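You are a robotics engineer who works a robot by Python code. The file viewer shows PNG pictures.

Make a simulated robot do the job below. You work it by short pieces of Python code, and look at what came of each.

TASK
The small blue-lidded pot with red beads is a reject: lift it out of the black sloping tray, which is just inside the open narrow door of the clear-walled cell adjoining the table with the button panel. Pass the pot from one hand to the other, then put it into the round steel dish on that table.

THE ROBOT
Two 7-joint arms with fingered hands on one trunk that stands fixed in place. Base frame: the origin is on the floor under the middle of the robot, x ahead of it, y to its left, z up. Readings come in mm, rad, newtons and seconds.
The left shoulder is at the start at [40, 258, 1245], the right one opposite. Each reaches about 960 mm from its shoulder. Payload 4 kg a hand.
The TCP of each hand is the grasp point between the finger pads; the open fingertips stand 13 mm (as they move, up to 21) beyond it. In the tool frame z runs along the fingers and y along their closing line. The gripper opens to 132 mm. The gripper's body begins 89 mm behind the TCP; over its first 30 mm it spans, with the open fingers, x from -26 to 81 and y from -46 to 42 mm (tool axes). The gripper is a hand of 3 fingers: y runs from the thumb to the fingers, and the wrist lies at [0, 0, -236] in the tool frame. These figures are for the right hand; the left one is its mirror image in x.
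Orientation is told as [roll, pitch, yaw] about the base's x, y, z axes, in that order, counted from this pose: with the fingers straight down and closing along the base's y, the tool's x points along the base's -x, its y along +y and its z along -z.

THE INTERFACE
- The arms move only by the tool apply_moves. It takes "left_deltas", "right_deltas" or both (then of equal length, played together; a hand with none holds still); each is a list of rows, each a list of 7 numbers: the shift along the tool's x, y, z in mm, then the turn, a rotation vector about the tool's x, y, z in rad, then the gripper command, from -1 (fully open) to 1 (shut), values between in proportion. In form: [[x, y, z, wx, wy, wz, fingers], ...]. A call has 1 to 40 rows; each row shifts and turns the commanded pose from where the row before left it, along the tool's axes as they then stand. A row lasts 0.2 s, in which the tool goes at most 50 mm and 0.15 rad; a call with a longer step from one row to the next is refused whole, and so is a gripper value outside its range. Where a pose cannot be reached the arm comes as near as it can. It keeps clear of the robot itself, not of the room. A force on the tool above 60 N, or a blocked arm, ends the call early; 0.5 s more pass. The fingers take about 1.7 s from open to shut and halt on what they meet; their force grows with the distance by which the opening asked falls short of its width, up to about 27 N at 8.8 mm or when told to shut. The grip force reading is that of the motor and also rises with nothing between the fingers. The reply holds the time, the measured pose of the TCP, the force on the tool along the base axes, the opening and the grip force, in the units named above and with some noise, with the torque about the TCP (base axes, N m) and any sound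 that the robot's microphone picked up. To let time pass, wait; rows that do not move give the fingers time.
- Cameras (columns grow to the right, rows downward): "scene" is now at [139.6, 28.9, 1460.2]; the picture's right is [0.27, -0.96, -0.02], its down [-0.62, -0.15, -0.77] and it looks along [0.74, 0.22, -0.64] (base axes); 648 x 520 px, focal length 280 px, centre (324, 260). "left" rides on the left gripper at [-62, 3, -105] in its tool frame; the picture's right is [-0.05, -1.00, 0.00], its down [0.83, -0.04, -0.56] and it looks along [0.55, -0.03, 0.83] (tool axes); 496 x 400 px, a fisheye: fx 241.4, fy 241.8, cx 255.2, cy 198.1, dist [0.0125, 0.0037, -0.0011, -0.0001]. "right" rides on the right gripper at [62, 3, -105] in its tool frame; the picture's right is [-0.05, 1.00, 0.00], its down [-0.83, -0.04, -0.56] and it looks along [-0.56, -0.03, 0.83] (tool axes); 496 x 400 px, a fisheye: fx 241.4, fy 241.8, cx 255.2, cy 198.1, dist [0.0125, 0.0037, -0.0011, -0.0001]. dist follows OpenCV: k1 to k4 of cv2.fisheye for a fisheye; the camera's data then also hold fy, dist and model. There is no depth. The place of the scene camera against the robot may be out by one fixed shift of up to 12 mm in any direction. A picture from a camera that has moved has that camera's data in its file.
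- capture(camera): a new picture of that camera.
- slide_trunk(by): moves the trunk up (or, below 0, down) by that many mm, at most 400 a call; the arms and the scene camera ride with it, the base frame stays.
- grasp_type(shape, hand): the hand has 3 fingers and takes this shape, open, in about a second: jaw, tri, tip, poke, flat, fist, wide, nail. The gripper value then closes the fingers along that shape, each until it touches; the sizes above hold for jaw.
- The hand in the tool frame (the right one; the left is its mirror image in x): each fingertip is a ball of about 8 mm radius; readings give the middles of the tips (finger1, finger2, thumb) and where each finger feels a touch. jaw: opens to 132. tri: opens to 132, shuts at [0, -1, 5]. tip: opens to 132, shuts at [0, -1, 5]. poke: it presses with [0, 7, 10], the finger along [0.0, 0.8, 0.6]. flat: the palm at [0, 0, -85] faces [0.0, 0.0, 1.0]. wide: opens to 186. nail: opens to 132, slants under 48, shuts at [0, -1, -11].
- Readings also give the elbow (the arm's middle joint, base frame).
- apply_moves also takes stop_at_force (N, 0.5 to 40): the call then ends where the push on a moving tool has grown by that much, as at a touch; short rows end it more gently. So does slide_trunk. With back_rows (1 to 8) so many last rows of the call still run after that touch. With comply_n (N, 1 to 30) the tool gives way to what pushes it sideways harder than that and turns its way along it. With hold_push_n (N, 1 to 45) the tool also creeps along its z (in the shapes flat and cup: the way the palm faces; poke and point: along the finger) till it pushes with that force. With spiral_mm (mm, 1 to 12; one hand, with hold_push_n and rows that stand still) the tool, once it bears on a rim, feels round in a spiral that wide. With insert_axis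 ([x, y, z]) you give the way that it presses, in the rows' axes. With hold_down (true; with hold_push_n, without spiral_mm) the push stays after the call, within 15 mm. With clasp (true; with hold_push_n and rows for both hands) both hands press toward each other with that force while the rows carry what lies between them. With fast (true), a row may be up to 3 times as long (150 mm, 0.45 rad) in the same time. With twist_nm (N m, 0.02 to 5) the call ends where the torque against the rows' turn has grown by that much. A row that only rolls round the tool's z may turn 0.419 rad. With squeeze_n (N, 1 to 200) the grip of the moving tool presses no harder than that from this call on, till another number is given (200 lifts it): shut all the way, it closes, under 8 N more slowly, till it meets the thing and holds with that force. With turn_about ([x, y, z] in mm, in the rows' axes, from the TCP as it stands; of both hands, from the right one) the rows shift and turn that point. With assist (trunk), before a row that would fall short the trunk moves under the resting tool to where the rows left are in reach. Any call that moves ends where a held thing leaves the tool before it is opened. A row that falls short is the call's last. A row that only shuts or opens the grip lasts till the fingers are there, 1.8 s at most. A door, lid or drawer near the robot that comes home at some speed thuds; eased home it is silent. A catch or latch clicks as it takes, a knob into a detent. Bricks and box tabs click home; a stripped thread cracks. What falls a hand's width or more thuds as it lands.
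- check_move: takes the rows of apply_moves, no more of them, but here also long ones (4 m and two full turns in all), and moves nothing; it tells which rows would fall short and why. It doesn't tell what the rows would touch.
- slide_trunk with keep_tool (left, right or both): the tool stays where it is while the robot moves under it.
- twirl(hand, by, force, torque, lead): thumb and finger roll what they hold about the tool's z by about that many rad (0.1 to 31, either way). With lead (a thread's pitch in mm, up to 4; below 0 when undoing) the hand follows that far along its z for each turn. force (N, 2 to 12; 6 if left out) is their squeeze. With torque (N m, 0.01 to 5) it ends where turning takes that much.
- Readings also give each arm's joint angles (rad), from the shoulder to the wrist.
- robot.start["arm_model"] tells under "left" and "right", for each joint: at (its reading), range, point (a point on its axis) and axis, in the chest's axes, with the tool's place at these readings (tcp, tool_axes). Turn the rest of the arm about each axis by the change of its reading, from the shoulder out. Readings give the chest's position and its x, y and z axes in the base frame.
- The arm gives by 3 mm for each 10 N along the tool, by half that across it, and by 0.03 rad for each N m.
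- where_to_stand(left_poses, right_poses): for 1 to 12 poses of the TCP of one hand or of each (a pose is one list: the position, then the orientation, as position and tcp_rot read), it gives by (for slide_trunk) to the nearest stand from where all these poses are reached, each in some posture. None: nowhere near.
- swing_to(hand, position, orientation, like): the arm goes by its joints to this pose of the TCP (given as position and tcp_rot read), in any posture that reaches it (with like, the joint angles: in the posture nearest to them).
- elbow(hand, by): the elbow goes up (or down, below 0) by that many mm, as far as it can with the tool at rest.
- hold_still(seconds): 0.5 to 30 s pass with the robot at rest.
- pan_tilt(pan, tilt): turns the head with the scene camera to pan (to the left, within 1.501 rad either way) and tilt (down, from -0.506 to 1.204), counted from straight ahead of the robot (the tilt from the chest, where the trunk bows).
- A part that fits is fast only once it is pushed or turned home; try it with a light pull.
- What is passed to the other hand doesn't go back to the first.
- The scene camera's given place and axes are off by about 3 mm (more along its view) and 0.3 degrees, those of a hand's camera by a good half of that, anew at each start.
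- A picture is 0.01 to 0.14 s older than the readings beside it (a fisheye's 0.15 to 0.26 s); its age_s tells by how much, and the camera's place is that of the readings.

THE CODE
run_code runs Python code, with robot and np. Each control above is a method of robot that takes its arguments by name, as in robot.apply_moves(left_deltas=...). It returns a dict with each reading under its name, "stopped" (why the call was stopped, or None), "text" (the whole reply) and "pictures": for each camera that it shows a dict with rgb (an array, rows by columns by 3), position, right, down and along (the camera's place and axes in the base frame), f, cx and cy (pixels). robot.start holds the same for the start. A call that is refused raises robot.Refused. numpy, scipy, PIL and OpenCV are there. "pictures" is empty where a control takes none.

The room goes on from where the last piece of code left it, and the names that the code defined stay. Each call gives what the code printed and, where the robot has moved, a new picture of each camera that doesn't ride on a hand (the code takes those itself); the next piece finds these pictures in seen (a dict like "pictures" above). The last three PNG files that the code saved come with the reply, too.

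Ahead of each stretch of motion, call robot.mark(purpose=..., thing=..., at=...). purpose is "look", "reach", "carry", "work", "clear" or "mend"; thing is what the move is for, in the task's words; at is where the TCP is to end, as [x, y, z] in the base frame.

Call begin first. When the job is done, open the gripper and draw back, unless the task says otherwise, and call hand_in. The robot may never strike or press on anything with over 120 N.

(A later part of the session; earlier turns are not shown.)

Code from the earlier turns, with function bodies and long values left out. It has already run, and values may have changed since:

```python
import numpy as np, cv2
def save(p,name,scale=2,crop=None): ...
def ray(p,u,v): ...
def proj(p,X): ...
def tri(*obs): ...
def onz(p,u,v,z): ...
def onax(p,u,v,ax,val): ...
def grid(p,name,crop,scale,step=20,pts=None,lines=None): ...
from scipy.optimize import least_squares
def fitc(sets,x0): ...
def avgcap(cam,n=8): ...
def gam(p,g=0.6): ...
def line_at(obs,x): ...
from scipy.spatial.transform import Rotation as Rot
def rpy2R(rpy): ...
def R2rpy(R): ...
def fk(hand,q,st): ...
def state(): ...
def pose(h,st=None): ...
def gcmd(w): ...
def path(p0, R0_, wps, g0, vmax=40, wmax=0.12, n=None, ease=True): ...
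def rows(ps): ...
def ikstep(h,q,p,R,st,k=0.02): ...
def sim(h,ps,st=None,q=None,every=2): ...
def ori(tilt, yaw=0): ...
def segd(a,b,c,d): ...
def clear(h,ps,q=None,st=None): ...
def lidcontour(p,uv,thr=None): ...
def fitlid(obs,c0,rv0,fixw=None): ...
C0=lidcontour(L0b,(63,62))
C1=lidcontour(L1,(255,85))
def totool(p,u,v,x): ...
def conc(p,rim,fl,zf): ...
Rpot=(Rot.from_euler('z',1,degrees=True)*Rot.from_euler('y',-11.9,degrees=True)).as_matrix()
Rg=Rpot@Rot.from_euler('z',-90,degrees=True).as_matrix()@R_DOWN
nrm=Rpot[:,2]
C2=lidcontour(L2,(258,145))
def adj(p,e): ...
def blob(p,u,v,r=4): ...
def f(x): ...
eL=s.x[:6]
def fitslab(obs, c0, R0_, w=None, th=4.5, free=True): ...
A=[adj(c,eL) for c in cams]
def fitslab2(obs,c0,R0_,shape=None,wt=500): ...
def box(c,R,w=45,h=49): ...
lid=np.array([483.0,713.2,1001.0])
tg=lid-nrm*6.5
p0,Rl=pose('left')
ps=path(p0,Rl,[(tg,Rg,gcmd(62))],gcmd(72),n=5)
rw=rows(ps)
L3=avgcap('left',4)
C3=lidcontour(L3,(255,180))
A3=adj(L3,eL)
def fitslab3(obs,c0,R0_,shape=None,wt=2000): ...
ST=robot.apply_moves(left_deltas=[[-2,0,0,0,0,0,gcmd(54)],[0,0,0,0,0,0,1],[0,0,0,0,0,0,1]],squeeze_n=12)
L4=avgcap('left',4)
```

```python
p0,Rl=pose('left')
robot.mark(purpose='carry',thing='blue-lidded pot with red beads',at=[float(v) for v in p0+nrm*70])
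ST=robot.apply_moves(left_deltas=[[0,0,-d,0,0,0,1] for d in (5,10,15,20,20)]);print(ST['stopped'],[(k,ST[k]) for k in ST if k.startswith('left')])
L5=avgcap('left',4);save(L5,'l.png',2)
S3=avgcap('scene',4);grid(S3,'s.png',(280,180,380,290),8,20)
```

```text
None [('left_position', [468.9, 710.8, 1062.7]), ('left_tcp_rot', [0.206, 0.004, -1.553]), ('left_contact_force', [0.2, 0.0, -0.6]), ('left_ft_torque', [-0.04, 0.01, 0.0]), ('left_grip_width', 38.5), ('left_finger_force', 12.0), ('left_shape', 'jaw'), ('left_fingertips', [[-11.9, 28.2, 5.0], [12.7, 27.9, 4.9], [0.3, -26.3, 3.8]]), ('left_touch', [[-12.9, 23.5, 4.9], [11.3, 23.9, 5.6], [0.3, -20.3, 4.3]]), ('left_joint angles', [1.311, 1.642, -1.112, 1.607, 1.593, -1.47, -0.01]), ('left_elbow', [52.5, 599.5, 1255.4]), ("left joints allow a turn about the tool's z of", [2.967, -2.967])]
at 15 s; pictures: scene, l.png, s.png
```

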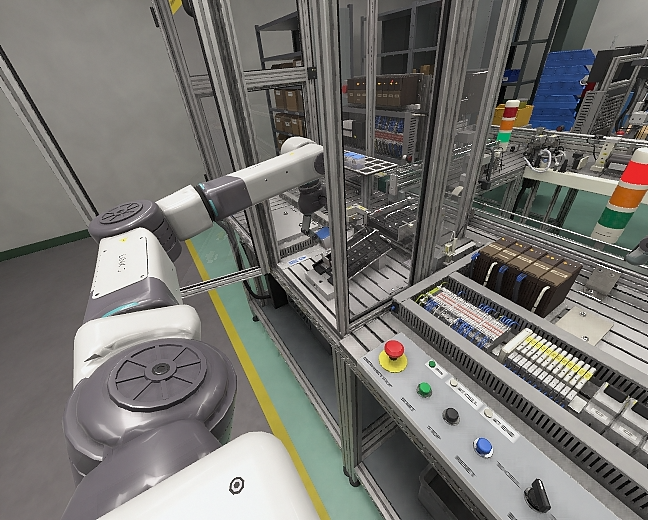

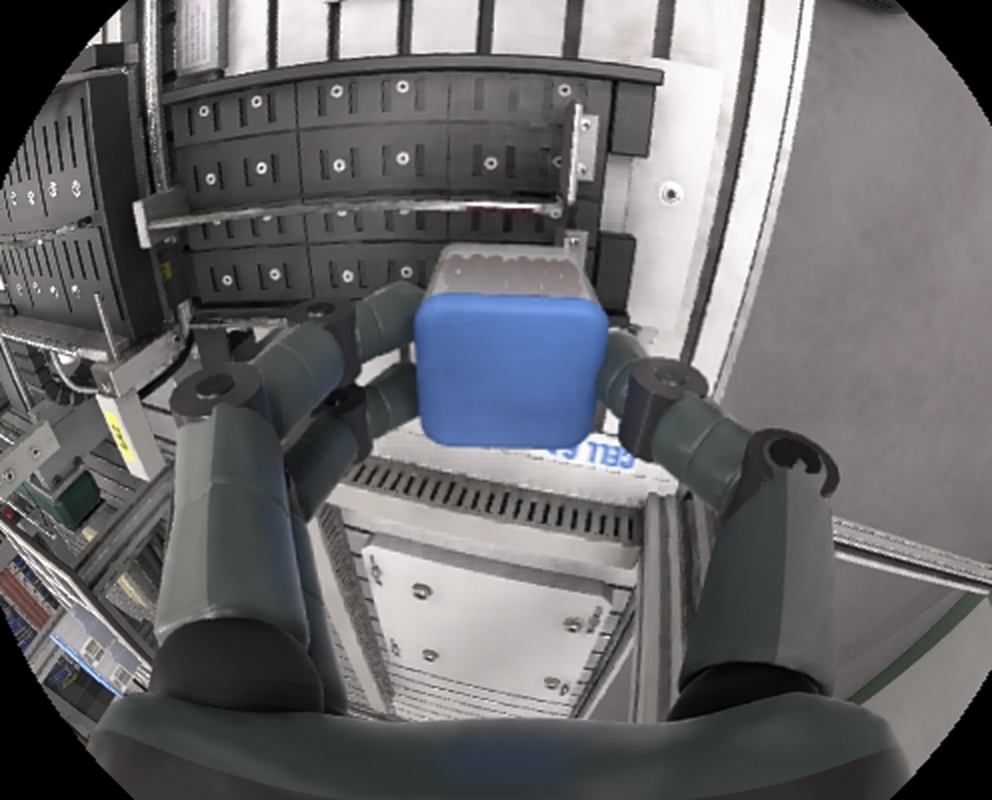

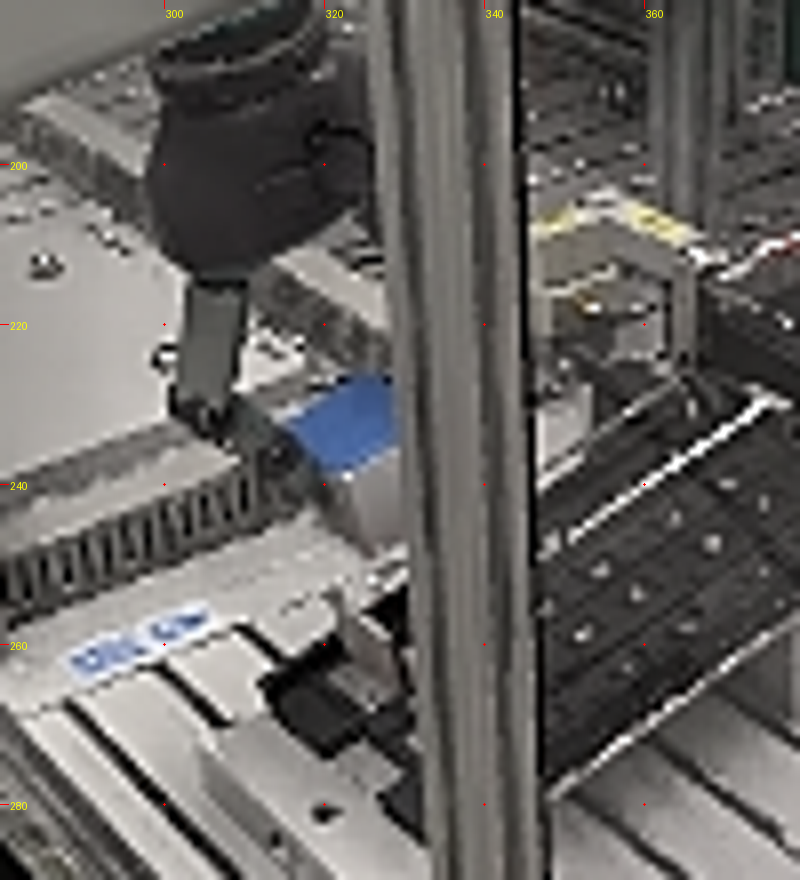

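```python
pL,RL=pose('left')
print('f1 dip',totool(L5,317/2,313/2,-22),'pip',totool(L5,213/2,385/2,-22),'outer',totool(L5,171/2,395/2,-22))
print('th dip',totool(L5,672/2,377/2,-10),'pip',totool(L5,794/2,458/2,-10),'outer',totool(L5,839/2,475/2,-10),totool(L5,833/2,560/2,-9),totool(L5,833/2,690/2,-9))
A5=adj(L5,eL);C5=lidcontour(L5,(255,185))
Rp_in=Rg.T@Rpot
x,e=fitslab3([(A5,C5)],pL+nrm*5,RL@Rp_in,shape=(44.8,42.4,7.8),wt=3);print('lid in tool',RL.T@(x[:3]-pL),x[3:6],e)
psi=68;aR=27
RLh=ori(0,psi-90);RRh=ori(90-aR,psi)
print(RRh.round(2))
HL=np.array([550,40,1140.])
HR=HL+[0,0,4-20]-RRh[:,2]*7
preR=HR-RRh[:,2]*85
psL=path(pL,RL,[([385,712,1110],Rot.from_euler('y',-16,degrees=True).as_matrix()@ori(0,-78),1),([283,655,1190],Rot.from_euler('y',-16,degrees=True).as_matrix()@ori(0,-60),1),([238,525,1255],Rot.from_euler('y',-13,degrees=True).as_matrix()@ori(0,-40),1),([272,390,1275],Rot.from_euler('y',-7,degrees=True).as_matrix()@ori(0,-28),1),([400,225,1225],Rot.from_euler('y',-2,degrees=True).as_matrix()@ori(0,-23),1),(HL,RLh,1)],1,vmax=42)
qLh=sim('left',psL,every=3);print(clear('left',psL));a=np.array(rows(psL));print(len(a),np.linalg.norm(a[:,:3],axis=1).max(),np.linalg.norm(a[:,3:6],axis=1).max())
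pR,RR=pose('right')
psR=path(pR,RR,[([535,-50,1215],Rot.from_rotvec(Rot.from_matrix(RRh@RR.T).as_rotvec()*.55).as_matrix()@RR,gcmd(100)),(preR,RRh,gcmd(74))],-1,n=len(a)-8)
qRh=sim('right',psR,every=3);b=np.array(rows(psR));print(len(b),np.linalg.norm(b[:,:3],axis=1).max(),np.linalg.norm(b[:,3:6],axis=1).max())
rwL=rows(psL);rwR=rows(psR);rwR+=[[0,0,0,0,0,0,gcmd(74)]]*(len(rwL)-len(rwR))
print(robot.check_move(left_deltas=rwL,right_deltas=rwR)['text'])
ps2=path(preR,RRh,[(HR,RRh,0),(HR-RRh[:,2]*60,RRh,0),([620,-200,1020],ori(58,psi),0),([640,-205,935],ori(58,psi),0)],0)
sim('right',ps2,q=qRh,every=3)
```

```text
f1 dip [-22.   40.3 -19.1] pip [-22.   49.4 -47. ] outer [-22.   56.2 -50.5]
th dip [-10.  -35.4 -18.2] pip [-10.  -53.4 -45.3] outer [-10.  -61.8 -50.3] [ -9.  -50.2 -68.8] [ -9.  -40.2 -89.4]
lid in tool [ 1.01476295  0.12745976 -7.48534074] [0.03168161 0.0391934  0.00601085] 0.5477348132340941
[[-0.17 -0.93  0.33]
 [-0.42  0.37  0.83]
 [-0.89  0.   -0.45]]
0 [ 469.  711. 1063.] q [ 1.31  1.63 -1.11  1.59  1.59 -1.47 -0.02] elb [  54.  599. 1255.] wr [ 421.  709. 1294.] 0.0
3 [ 428.  714. 1085.] q [ 1.31  1.78 -1.11  1.71  1.67 -1.42  0.05] elb [   4.  597. 1274.] wr [ 369.  713. 1314.] 0.0
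6 [ 344.  700. 1139.] q [ 1.35  2.04 -1.07  1.9   1.8  -1.46  0.24] elb [ -78.  574. 1299.] wr [ 279.  701. 1366.] 0.0
9 [ 272.  641. 1201.] q [ 1.41  2.26 -0.92  2.13  1.96 -1.58  0.55] elb [-144.  537. 1313.] wr [ 208.  640. 1428.] 0.0
12 [ 239.  545. 1249.] q [ 1.41  2.33 -0.67  2.31  2.17 -1.7   1.  ] elb [-167.  518. 1324.] wr [ 183.  545. 1478.] 0.0
15 [ 253.  436. 1273.] q [ 1.19  2.24 -0.28  2.4   2.4  -1.74  1.52] elb [-127.  531. 1365.] wr [ 216.  436. 1507.] 0.0
18 [ 303.  339. 1268.] q [ 0.65  2.15  0.25  2.39  2.48 -1.64  1.9 ] elb [ -35.  539. 1425.] wr [ 282.  339. 1504.] 0.0
21 [ 372.  256. 1239.] q [ 0.08  2.29  0.65  2.28  2.45 -1.45  2.09] elb [  68.  502. 1483.] wr [ 361.  256. 1475.] 0.0
24 [ 442.  176. 1202.] q [-0.37  2.45  0.94  2.11  2.33 -1.37  2.25] elb [ 181.  457. 1484.] wr [ 438.  176. 1438.] 0.0
27 [ 507.   96. 1165.] q [-0.83  2.57  1.26  1.88  2.1  -1.47  2.4 ] elb [ 286.  419. 1420.] wr [ 509.  106. 1404.] 0.036
30 [ 545.   47. 1143.] q [-1.1   2.57  1.47  1.72  1.92 -1.58  2.45] elb [ 322.  417. 1356.] wr [ 563.  120. 1387.] 0.255
31 [ 550.   40. 1140.] q [-1.12  2.57  1.48  1.7   1.91 -1.59  2.45] elb [ 324.  417. 1350.] wr [ 570.  124. 1384.] 0.294
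[(110, 119), (114, 118), (113, 116), (109, 114), (106, 114), (104, 118), (101, 127), (97, 142), (92, 162), (87, 187), (81, 216), (76, 248), (73, 282), (74, 301), (79, 296), (86, 289), (90, 282), (101, 278), (115, 281), (127, 290), (131, 304), (131, 318), (127, 332), (113, 347), (99, 362), (84, 379), (66, 396), (43, 401), (30, 402), (24, 402), (22, 402), (21, 402)]
31 37.75913308844935 0.0908201943853258
0 [ 525.   56. 1273.] q [ 2.    0.1  -1.29  1.35  1.86 -1.94 -0.21] elb [ 359. -261. 1368.] wr [ 525.   56. 1509.] 0.0
3 [ 527.   36. 1265.] q [ 2.1   0.23 -1.44  1.51  1.94 -1.75 -0.31] elb [ 344. -305. 1394.] wr [ 511.   24. 1501.] 0.0
6 [ 532.    1. 1249.] q [ 2.1   0.45 -1.47  1.77  1.86 -1.56 -0.44] elb [ 329. -377. 1384.] wr [ 486.  -39. 1478.] 0.0
9 [ 535.  -29. 1234.] q [ 2.04  0.65 -1.47  1.98  1.75 -1.39 -0.59] elb [ 308. -438. 1356.] wr [ 466.  -99. 1448.] 0.0
12 [ 535.  -48. 1218.] q [ 1.95  0.82 -1.45  2.14  1.64 -1.21 -0.76] elb [ 283. -485. 1322.] wr [ 450. -151. 1413.] 0.0
15 [ 533.  -54. 1202.] q [ 1.84  0.96 -1.43  2.24  1.55 -1.01 -0.95] elb [ 258. -517. 1289.] wr [ 440. -189. 1372.] 0.0
18 [ 527.  -49. 1185.] q [ 1.72  1.05 -1.42  2.31  1.49 -0.8  -1.16] elb [ 237. -536. 1262.] wr [ 436. -214. 1328.] 0.0
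21 [ 521.  -39. 1170.] q [ 1.61  1.09 -1.42  2.32  1.52 -0.61 -1.42] elb [ 225. -545. 1242.] wr [ 439. -228. 1285.] 0.0
23 [ 519.  -36. 1166.] q [ 1.58  1.1  -1.41  2.32  1.54 -0.56 -1.51] elb [ 223. -546. 1236.] wr [ 440. -231. 1273.] 0.0
23 13.396030927098721 0.07838832647056627
left hand would fall short: row 28, 29, 30, 31 (row 28: joint 1, 2 at its end (1 is at the shoulder); short by 15.0 mm and 0.0 rad; the last pose is in reach with the trunk moved by 100.0 mm; with assist the robot looks for a place from which the rows are in reach)
left fingertips at the last pose, as now bent (base frame): [[572.0, 62.0, 1135.0], [550.0, 71.0, 1135.0], [540.0, 16.0, 1136.0]]
right fingertips at the last pose, as now bent (base frame): [[450.0, -10.0, 1153.0], [454.0, 0.0, 1174.0], [590.0, -62.0, 1165.0]]
0 [ 519.  -36. 1166.] q [ 1.57  1.1  -1.41  2.32  1.54 -0.56 -1.51] elb [ 223. -546. 1235.] wr [ 440. -231. 1273.] 0.0
3 [ 548.   32. 1127.] q [ 1.5   0.87 -1.47  2.19  1.25 -0.52 -1.32] elb [ 281. -497. 1210.] wr [ 469. -163. 1235.] 0.0
6 [ 524.  -44. 1161.] q [ 1.56  1.11 -1.4   2.31  1.58 -0.56 -1.56] elb [ 219. -548. 1234.] wr [ 445. -239. 1269.] 0.0
9 [ 556. -140. 1127.] q [ 1.49  1.24 -1.32  2.16  1.96 -0.67 -2.02] elb [ 179. -569. 1230.] wr [ 479. -331. 1244.] 0.0
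12 [ 614. -196. 1035.] q [ 1.31  1.15 -1.28  1.87  2.07 -0.74 -2.35] elb [ 199. -556. 1199.] wr [ 539. -382. 1160.] 0.0
15 [ 638. -205.  946.] q [ 1.11  1.03 -1.19  1.67  2.07 -0.73 -2.54] elb [ 216. -535. 1152.] wr [ 563. -391. 1071.] 0.0
16 [ 640. -205.  935.] q [ 1.07  1.01 -1.16  1.65  2.05 -0.74 -2.56] elb [ 217. -531. 1143.] wr [ 565. -391. 1060.] 0.0
at 15 s; pictures: scene
```

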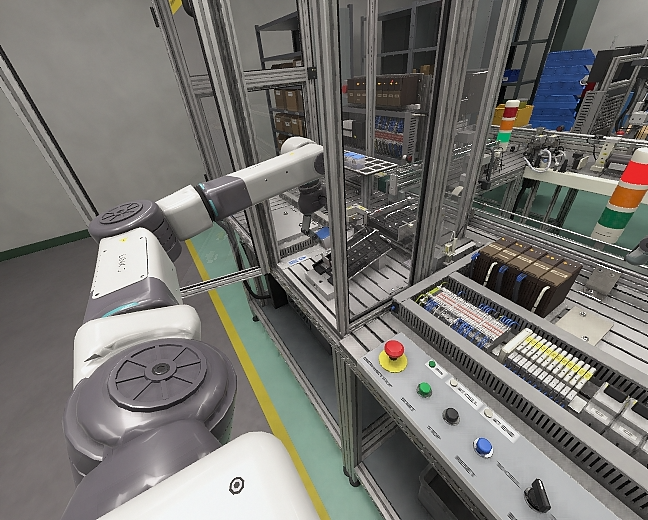

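```python
psi=70;aR=28
RLh=ori(0,psi-90);RRh=ori(90-aR,psi)
HL=np.array([470,190,1190.])
HR=HL+[0,0,7.5-19]-RRh[:,2]*5-np.array([np.cos(np.radians(psi)),np.sin(np.radians(psi)),0])*4
preR=HR-RRh[:,2]*75
ty=lambda d:Rot.from_euler('y',-d,degrees=True).as_matrix()
psL=path(pL,RL,[([385,712,1110],ty(16)@ori(0,-78),1),([283,655,1190],ty(16)@ori(0,-60),1),([240,525,1255],ty(13)@ori(0,-40),1),([275,390,1272],ty(7)@ori(0,-28),1),([372,272,1237],ty(2)@ori(0,-22),1),(HL,RLh,1)],1,vmax=42)
qLh=sim('left',psL,every=4);print(clear('left',psL));a=np.array(rows(psL));print(len(a),np.linalg.norm(a[:,:3],axis=1).max(),np.linalg.norm(a[:,3:6],axis=1).max())
psR=path(pR,RR,[(preR,RRh,gcmd(74))],-1,n=len(a)-8)
qRh=sim('right',psR,every=3);b=np.array(rows(psR));print(len(b),np.linalg.norm(b[:,:3],axis=1).max(),np.linalg.norm(b[:,3:6],axis=1).max())
rwL=rows(psL);rwR=rows(psR);rwR+=[[0,0,0,0,0,0,gcmd(74)]]*(len(rwL)-len(rwR))
print(robot.check_move(left_deltas=rwL,right_deltas=rwR)['text'])
ps2=path(preR,RRh,[(HR,RRh,0),([560,-30,1130],RRh,0),([630,-190,1020],ori(58,psi-8),0),([640,-205,935],ori(58,psi-8),0)],0)
sim('right',ps2,q=qRh,every=3)
```

```text
0 [ 469.  711. 1063.] q [ 1.31  1.63 -1.11  1.59  1.59 -1.47 -0.02] elb [  54.  599. 1255.] wr [ 421.  709. 1294.] 0.0
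4 [ 395.  713. 1104.] q [ 1.32  1.89 -1.11  1.79  1.72 -1.41  0.11] elb [ -31.  590. 1285.] wr [ 331.  713. 1331.] 0.0
8 [ 288.  660. 1185.] q [ 1.39  2.21 -0.97  2.07  1.92 -1.54  0.45] elb [-130.  547. 1311.] wr [ 223.  661. 1413.] 0.0
12 [ 240.  539. 1251.] q [ 1.4   2.33 -0.66  2.32  2.19 -1.71  1.03] elb [-165.  519. 1326.] wr [ 186.  539. 1480.] 0.0
16 [ 271.  398. 1272.] q [ 1.02  2.18 -0.1   2.41  2.44 -1.72  1.69] elb [ -94.  539. 1385.] wr [ 241.  398. 1507.] 0.0
20 [ 358.  286. 1244.] q [ 0.21  2.24  0.53  2.31  2.45 -1.5   2.05] elb [  41.  515. 1470.] wr [ 347.  286. 1480.] 0.0
24 [ 451.  205. 1199.] q [-0.36  2.4   0.88  2.09  2.31 -1.4   2.22] elb [ 175.  470. 1477.] wr [ 450.  205. 1436.] 0.0
26 [ 470.  190. 1190.] q [-0.49  2.42  0.98  2.04  2.25 -1.42  2.26] elb [ 205.  465. 1462.] wr [ 470.  190. 1426.] 0.0
[(110, 119), (114, 117), (113, 116), (109, 114), (106, 115), (103, 120), (100, 130), (96, 146), (91, 167), (85, 193), (79, 222), (74, 254), (71, 288), (72, 299), (79, 294), (84, 287), (89, 280), (99, 277), (113, 280), (121, 291), (123, 304), (120, 318), (114, 331), (100, 342), (88, 350), (79, 354), (73, 355)]
26 37.074977655871216 0.09018806032699793
0 [ 525.   56. 1273.] q [ 2.    0.1  -1.29  1.35  1.86 -1.94 -0.21] elb [ 359. -261. 1368.] wr [ 525.   56. 1509.] 0.0
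3 [ 515.   63. 1266.] q [ 2.1   0.2  -1.42  1.54  1.91 -1.71 -0.3 ] elb [ 345. -296. 1394.] wr [ 491.   44. 1501.] 0.0
6 [ 500.   75. 1256.] q [ 2.09  0.34 -1.43  1.81  1.8  -1.48 -0.38] elb [ 340. -341. 1387.] wr [ 442.   18. 1478.] 0.0
9 [ 485.   88. 1245.] q [ 2.03  0.46 -1.43  2.04  1.62 -1.27 -0.47] elb [ 336. -380. 1364.] wr [ 405.  -11. 1444.] 0.0
12 [ 469.  100. 1234.] q [ 1.93  0.57 -1.44  2.21  1.4  -1.06 -0.58] elb [ 332. -414. 1330.] wr [ 382.  -39. 1403.] 0.0
15 [ 454.  112. 1223.] q [ 1.8   0.65 -1.46  2.32  1.18 -0.84 -0.73] elb [ 326. -440. 1288.] wr [ 372.  -64. 1357.] 0.0
18 [ 444.  120. 1216.] q [ 1.7   0.69 -1.47  2.35  1.06 -0.7  -0.85] elb [ 321. -451. 1261.] wr [ 373.  -76. 1327.] 0.0
18 7.505057392284922 0.10116810871503391
every row is in reach
left fingertips at the last pose, as now bent (base frame): [[491.0, 212.0, 1185.0], [469.0, 221.0, 1185.0], [461.0, 165.0, 1186.0]]
right fingertips at the last pose, as now bent (base frame): [[374.0, 143.0, 1203.0], [378.0, 154.0, 1225.0], [515.0, 97.0, 1215.0]]
0 [ 444.  120. 1216.] q [ 1.7   0.69 -1.47  2.35  1.06 -0.7  -0.85] elb [ 321. -451. 1260.] wr [ 373.  -76. 1327.] 0.0
3 [ 462.  174. 1187.] q [ 1.63  0.52 -1.51  2.21  0.92 -0.7  -0.81] elb [ 351. -399. 1238.] wr [ 391.  -22. 1298.] 0.0
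6 [ 499.  154. 1157.] q [ 1.59  0.57 -1.54  2.15  0.96 -0.62 -0.93] elb [ 343. -414. 1225.] wr [ 428.  -42. 1268.] 0.0
9 [ 541.   28. 1139.] q [ 1.65  0.89 -1.58  2.19  1.4  -0.49 -1.39] elb [ 279. -502. 1244.] wr [ 470. -168. 1250.] 0.0
12 [ 585.  -97. 1110.] q [ 1.58  1.1  -1.47  2.08  1.9  -0.58 -1.98] elb [ 223. -546. 1234.] wr [ 509. -289. 1224.] 0.0
15 [ 621. -173. 1053.] q [ 1.46  1.15 -1.44  1.95  1.94 -0.6  -2.12] elb [ 205. -555. 1217.] wr [ 529. -353. 1177.] 0.0
18 [ 637. -202.  966.] q [ 1.26  1.1  -1.38  1.8   2.   -0.57 -2.35] elb [ 210. -547. 1182.] wr [ 543. -379. 1091.] 0.0
20 [ 640. -205.  935.] q [ 1.17  1.07 -1.32  1.74  2.   -0.57 -2.42] elb [ 212. -541. 1163.] wr [ 546. -382. 1060.] 0.0
at 15 s; pictures: scene
```

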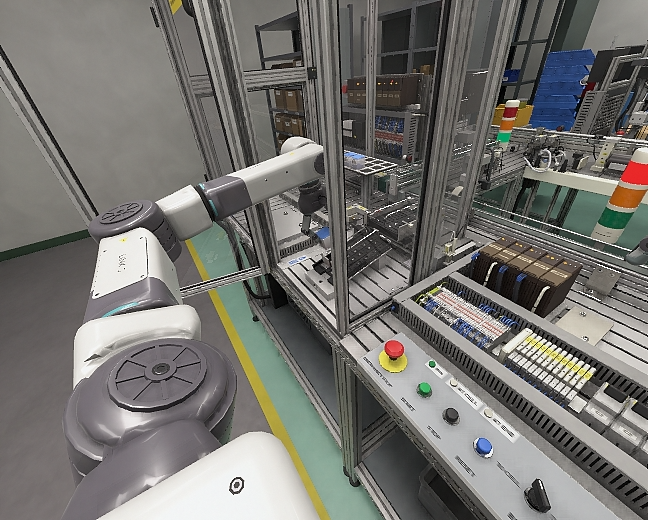

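```python
preR=HR-RRh[:,2]*100
psR=path(pR,RR,[(preR,RRh,gcmd(74))],-1,n=len(rwL)-6)
rwR=rows(psR);rwR+=[[0,0,0,0,0,0,gcmd(74)]]*(len(rwL)-len(rwR))
c=robot.check_move(left_deltas=rwL,right_deltas=rwR)['text'];print(c)
if 'every row is in reach' in c:
    robot.mark(purpose='carry',thing='blue-lidded pot with red beads',at=[float(v) for v in HL])
    ST=robot.apply_moves(left_deltas=rwL,right_deltas=rwR);print(ST['text'])
    L6=avgcap('left',4);R6=avgcap('right',4);save(L6,'l.png',2);save(R6,'r.png',2)
```

```text
every row is in reach
left fingertips at the last pose, as now bent (base frame): [[491.0, 212.0, 1185.0], [469.0, 221.0, 1185.0], [461.0, 165.0, 1186.0]]
right fingertips at the last pose, as now bent (base frame): [[366.0, 122.0, 1215.0], [370.0, 133.0, 1236.0], [508.0, 76.0, 1226.0]]
t: 21.6
left_position: [474.0, 189.4, 1188.4]
left_tcp_rot: [0.002, -0.002, -0.346]
left_contact_force: [-0.3, 0.2, -0.4]
left_ft_torque: [0.0, -0.01, 0.0]
left_grip_width: 38.4
left_finger_force: 12.0
left_shape: jaw
left_fingertips: [[-11.9, 28.2, 5.0], [12.7, 27.9, 4.9], [0.3, -26.3, 3.8]]
left_touch: [[-11.7, 23.0, 5.2], [10.7, 22.8, 5.6], [0.2, -20.7, 4.4]]
left_joint angles: [-0.506, 2.403, 0.998, 2.046, 2.241, -1.435, 2.278]
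left_elbow: [207.1, 466.7, 1458.8]
right_position: [436.0, 98.8, 1229.7]
right_tcp_rot: [0.006, -1.08, 1.215]
right_contact_force: [-0.1, -0.2, 0.6]
right_ft_torque: [-0.01, 0.0, 0.03]
right_grip_width: 73.3
right_finger_force: 0.1
right_shape: jaw
right_fingertips: [[11.6, 44.6, 5.0], [-12.2, 44.5, 4.8], [0.4, -46.4, 3.5]]
right_joint angles: [1.597, 0.737, -1.306, 2.407, 1.133, -0.805, -0.925]
right_elbow: [311.9, -464.8, 1233.8]
left joints allow a turn about the tool's z of: [5.411, -0.873]
right joints allow a turn about the tool's z of: [4.538, -4.712]
trunk travel left (down, up): [-275.0, 187.0]
chest position: [4.2, -0.1, 1248.3]
chest axes: [[0.9955, -0.0001, -0.0943], [0.0, 1.0, -0.0003], [0.0943, 0.0003, 0.9955]]
head pan, tilt: [1.0, 0.55]
at 22 s; pictures: scene, l.png, r.png
```

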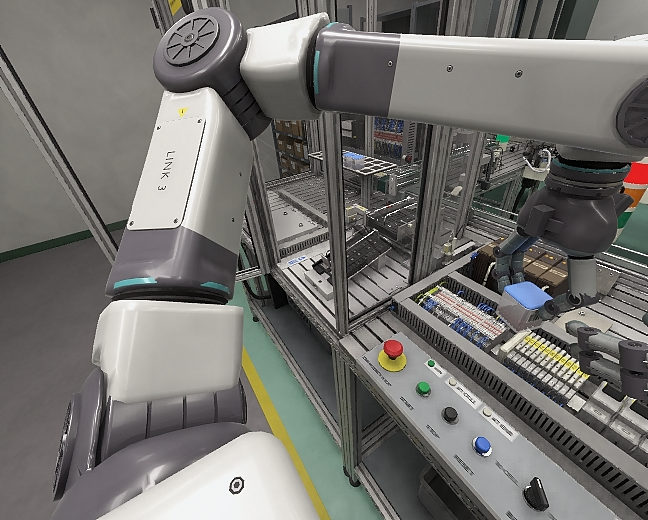

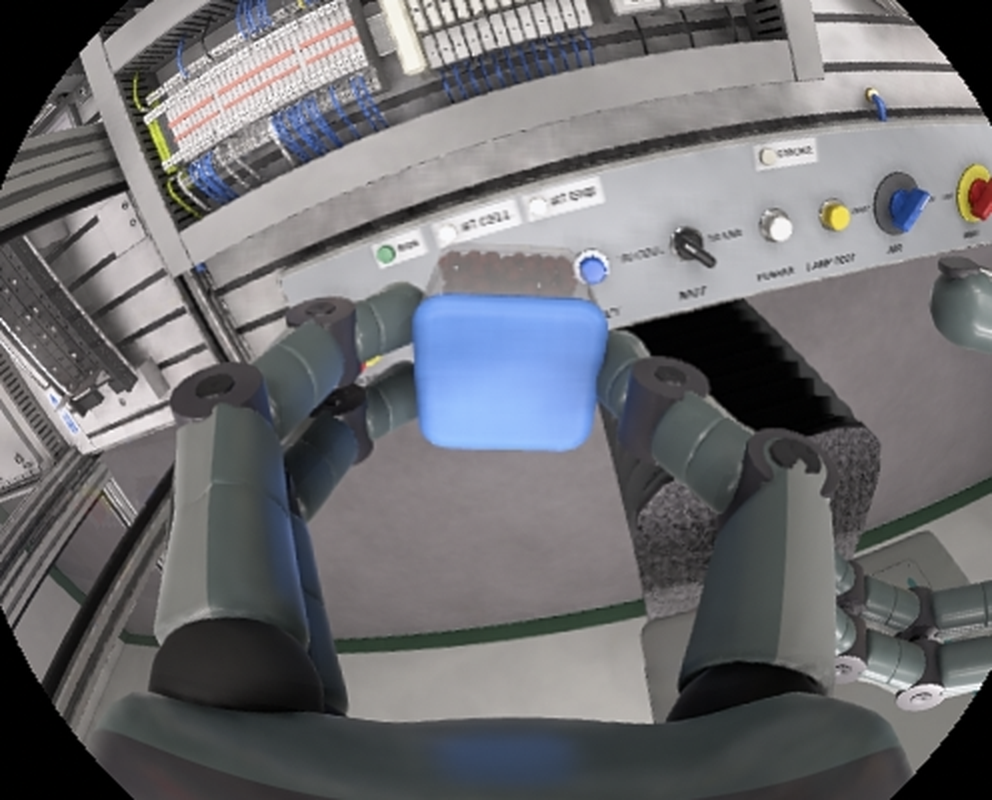

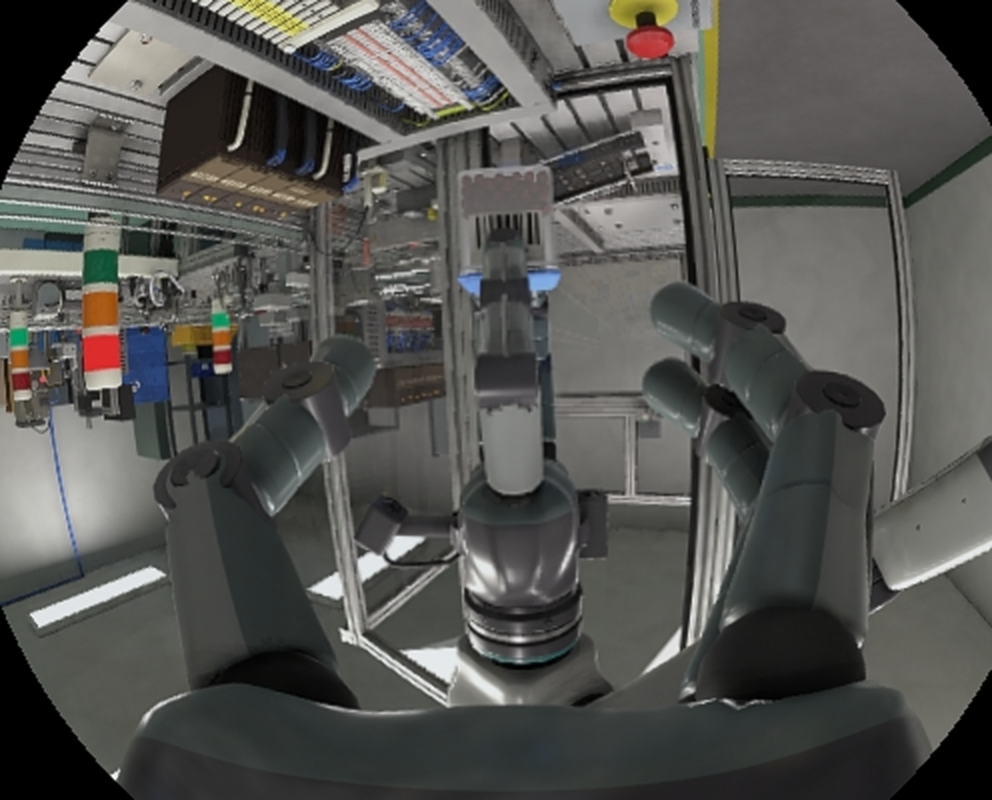

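```python
robot.mark(purpose='look',thing='pot between both hands and round steel dish',at=[474,189.4,1188.4])
ST=robot.pan_tilt(pan=0.0,tilt=0.62)
S4=avgcap('scene',4);R6=avgcap('right',6);L6=avgcap('left',4)
pL,RL=pose('left');pR,RR=pose('right');print(pL,pR)
C6=lidcontour(L6,(255,185));x,e=fitslab3([(adj(L6,eL),C6)],pL+[0,0,7],RL@Rp_in,shape=(44.8,42.4,7.8),wt=3);print('lid in tool',RL.T@(x[:3]-pL),x[3:6],e)
lidH=pL+RL@np.array([1,0,-7.])
bx=box(lidH,RL@Rp_in,w=43,h=49)
grid(R6,'r.png',(200,60,310,200),8,10,lines=bx)
grid(S4,'s.png',(110,120,430,380),4,20,lines=bx)
```

```text
[ 473.8  189.8 1187.9] [ 437.2   98.3 1228.2]
lid in tool [ 0.90119321  0.1295044  -9.69581002] [-0.00458698 -0.01701376  0.00439007] 0.15386650566654436
at 23 s; pictures: scene, r.png, s.png
```

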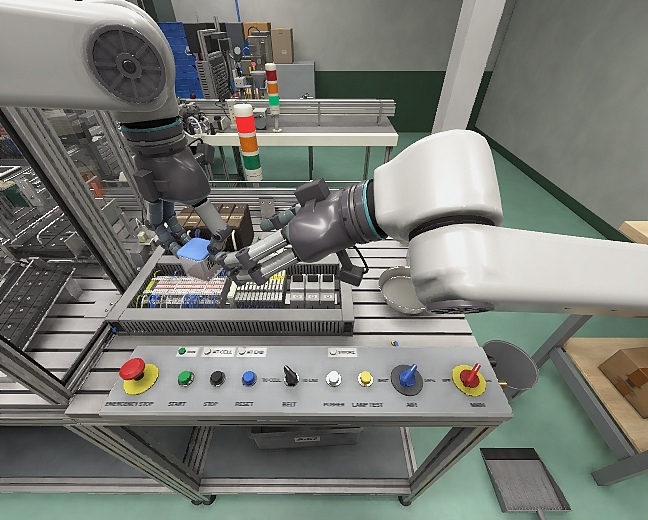

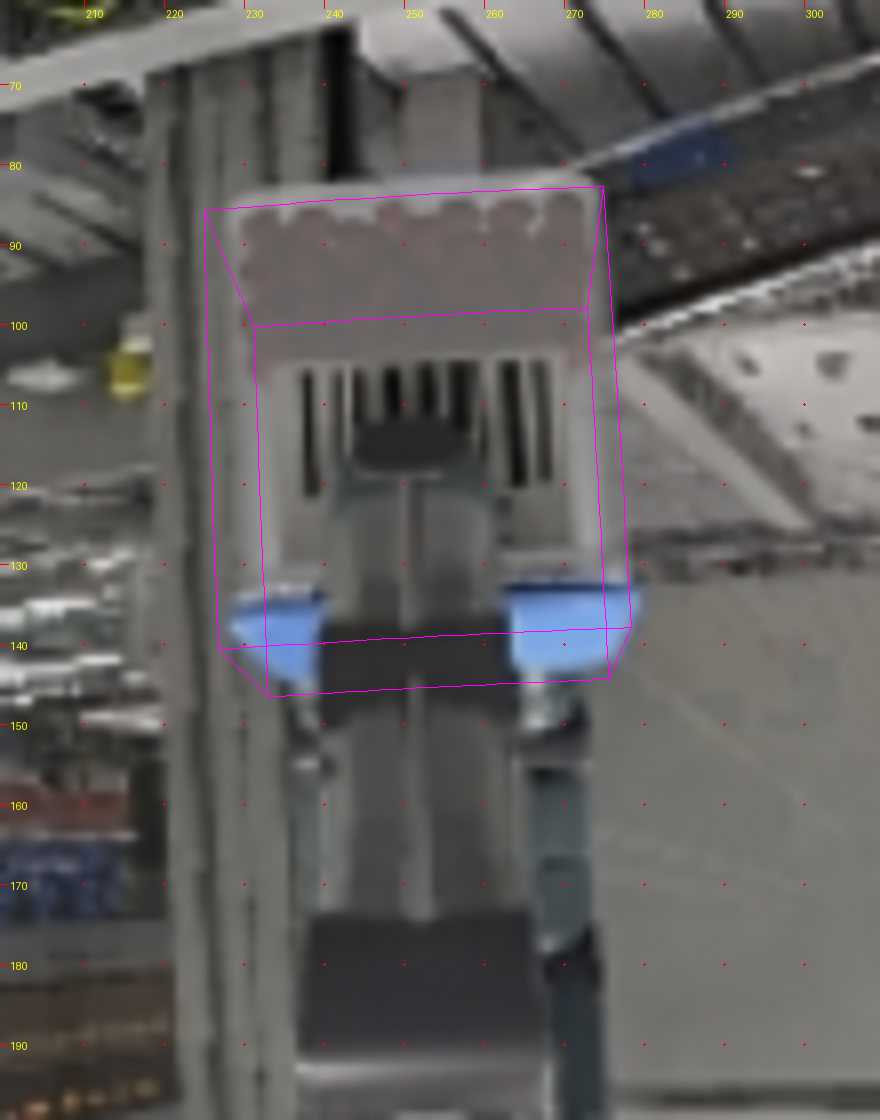

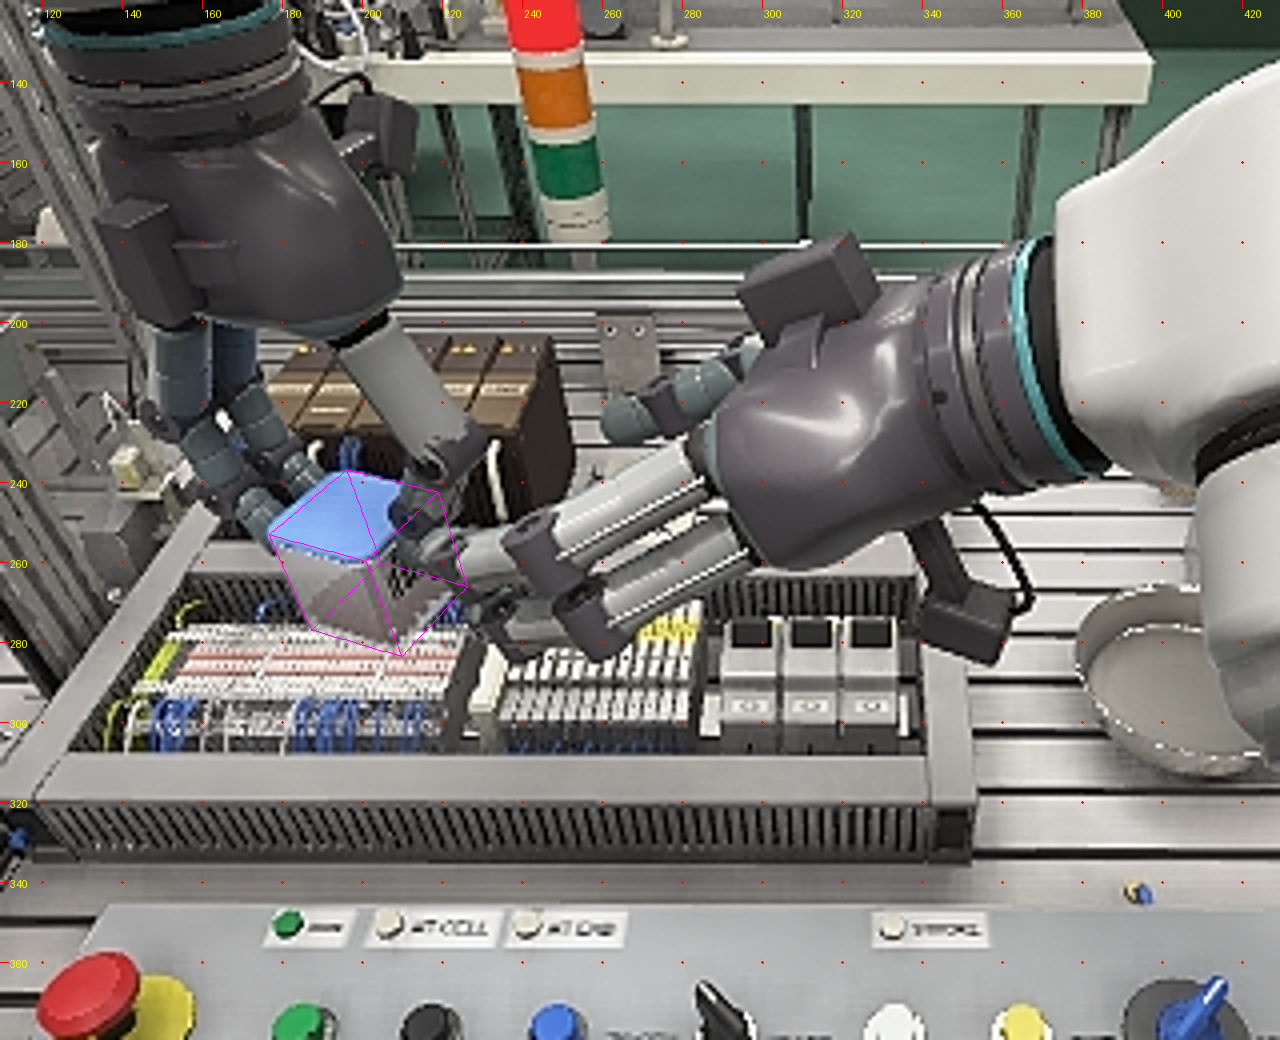

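```python
def intool(p,u,v,ax,val,pp,RR_):
    o,d=ray(p,u,v);o=RR_.T@(o-pp);d=RR_.T@d;return (o+d*(val-o[ax])/d[ax]).round(1)
grid(R6,'r.png',(160,160,330,360),6,10)
for nm,u,v in [('blk a',303,245),('blk b',304,278),('blk c',290,246),('cam',179,269),('cam',191,247),('cam',203,256),('cam',192,277)]:
    print(nm,intool(R6,u,v,1,-10,pL,RL),intool(R6,u,v,1,10,pL,RL))
print('R block in scene')
for u,v in [(294.5,193),(322,177.5),(329,191),(302,204),(297,186)]:
    print([intool(S4,u,v,1,y,pR,RR) for y in(-12,0,12)])
print('R cam')
for u,v in [(339,279),(358,286),(363,272),(344,265)]:
    print([intool(S4,u,v,1,y,pR,RR) for y in(-10,3,16)])
```

```text
blk a [  42.1  -10.  -102.1] [  45.4   10.  -108.2]
blk b [  43.3  -10.  -135.4] [  46.6   10.  -144.7]
blk c [  30.1  -10.  -102.3] [  32.2   10.  -108.5]
cam [ -77.1  -10.  -123.2] [ -85.2   10.  -131.3]
cam [ -62.   -10.  -100.5] [ -68.6   10.  -106.5]
cam [ -51.1  -10.  -109.5] [ -56.7   10.  -116.3]
cam [ -64.7  -10.  -131.4] [ -71.6   10.  -140.3]
R block in scene
[array([-41.6, -12. , -95.3]), array([ -44.8,    0. , -103.9]), array([ -48.1,   12. , -112.5])]
[array([ -46.7,  -12. , -135.2]), array([ -49.7,    0. , -141.9]), array([ -52.7,   12. , -148.6])]
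[array([ -30.9,  -12. , -135.7]), array([ -34.6,    0. , -142.3]), array([ -38.4,   12. , -149. ])]
[array([-26.9, -12. , -97. ]), array([ -30.8,   -0. , -105.5]), array([ -34.7,   12. , -114. ])]
[array([ -47.8,  -12. , -102.8]), array([ -50.7,    0. , -111. ]), array([ -53.7,   12. , -119.3])]
R cam
[array([ 85.1, -10. , -92.2]), array([  75.1,    3. , -101.8]), array([  65. ,   16. , -111.3])]
[array([ 100.9,  -10. , -113.5]), array([  90. ,    3. , -121.9]), array([  79.2,   16. , -130.4])]
[array([  79.5,  -10. , -129.7]), array([  69.8,    3. , -137.3]), array([  60. ,   16. , -144.9])]
[array([  64.3,  -10. , -109.7]), array([  55.3,    3. , -118.3]), array([  46.4,   16. , -126.9])]
at 23 s; pictures: r.png
```

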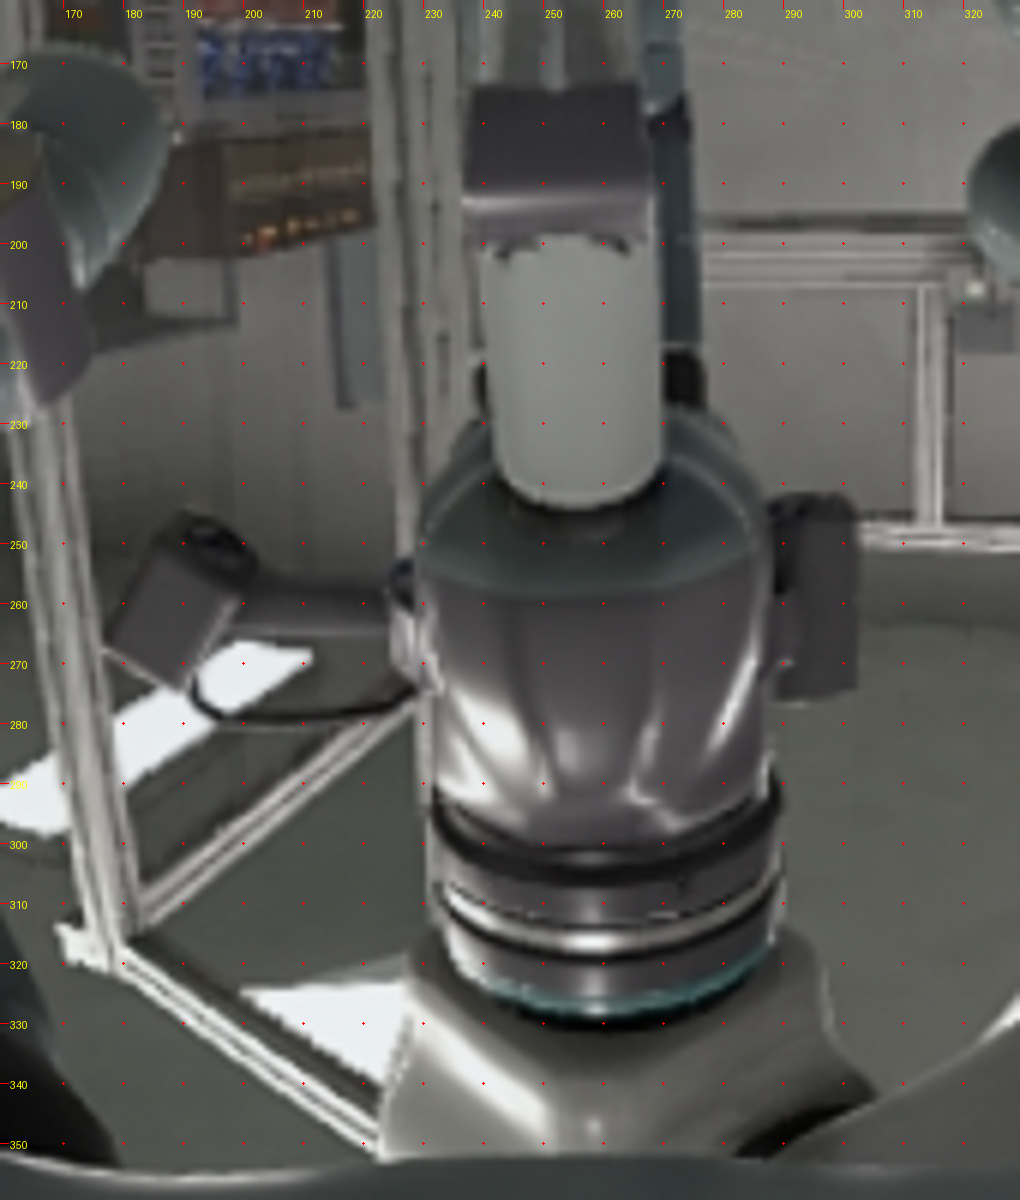

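```python
aR=32;RRh=ori(90-aR,psi);hd=np.array([np.cos(np.radians(psi)),np.sin(np.radians(psi)),0])
potbot=pL+RL@np.array([1.2,0,42.5])
HR=potbot+[0,0,28]-hd*4-RRh[:,2]*5
mid_=HR-RRh[:,2]*22
robot.mark(purpose='reach',thing='blue-lidded pot with red beads',at=[float(v) for v in HR])
rw=rows(path(pR,RR,[(mid_,RRh,gcmd(68))],gcmd(74),n=5))
print(robot.check_move(right_deltas=rw+[[0,0,22,0,0,0,0]])['text'])
ST=robot.apply_moves(right_deltas=rw);print(ST['stopped'],mid_,ST['right_position'],ST['left_position'])
if ST['stopped'] is None:
    pR,RR=pose('right')
    ST=robot.apply_moves(right_deltas=rows(path(pR,RR,[(HR,RRh,gcmd(60))],gcmd(68),n=3,ease=False)),stop_at_force=4)
print(HR,ST['text'])
S5=avgcap('scene',4);R7=avgcap('right',4);L7=avgcap('left',4)
grid(S5,'s.png',(130,150,330,310),6,20);save(R7,'r.png',2);save(L7,'l.png',2)
```

```text
every row is in reach
right fingertips at the last pose, as now bent (base frame): [[427.0, 196.0, 1163.0], [431.0, 208.0, 1184.0], [513.0, 170.0, 1174.0]]
None [ 463.50052461  165.01173466 1187.70790513] [462.1, 167.1, 1188.3] [472.8, 189.7, 1187.7]
[ 469.8816143   182.5436345  1176.04968132] t: 26.2
left_position: [472.9, 189.8, 1187.6]
left_tcp_rot: [0.0, -0.002, -0.346]
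left_contact_force: [0.3, 0.7, 0.8]
left_ft_torque: [0.02, 0.01, 0.0]
left_grip_width: 38.4
left_finger_force: 11.8
left_shape: jaw
left_fingertips: [[-11.9, 28.2, 5.0], [12.7, 27.9, 4.9], [0.3, -26.3, 3.8]]
left_touch: [[-12.3, 22.5, 5.6], [11.1, 23.7, 4.7], [0.6, -20.9, 4.0]]
left_joint angles: [-0.504, 2.402, 0.997, 2.047, 2.239, -1.435, 2.278]
left_elbow: [205.0, 467.7, 1457.0]
right_position: [469.2, 181.7, 1176.6]
right_tcp_rot: [0.008, -1.014, 1.214]
right_contact_force: [0.0, 0.5, -0.5]
right_ft_torque: [-0.05, -0.01, 0.02]
right_grip_width: 60.1
right_finger_force: 0.0
right_shape: jaw
right_fingertips: [[11.4, 37.9, 5.1], [-11.9, 37.6, 4.3], [0.2, -39.3, 4.5]]
right_joint angles: [1.564, 0.457, -1.419, 2.164, 1.004, -0.829, -0.909]
right_elbow: [355.8, -385.0, 1217.0]
right joints allow a turn about the tool's z of: [4.538, -4.712]
trunk travel left (down, up): [-275.0, 187.0]
chest position: [4.5, 0.4, 1248.3]
chest axes: [[0.9955, -0.0001, -0.0945], [0.0, 1.0, -0.0007], [0.0945, 0.0007, 0.9955]]
head pan, tilt: [0.0, 0.621]
at 26 s; pictures: scene, s.png, r.png, l.png
```

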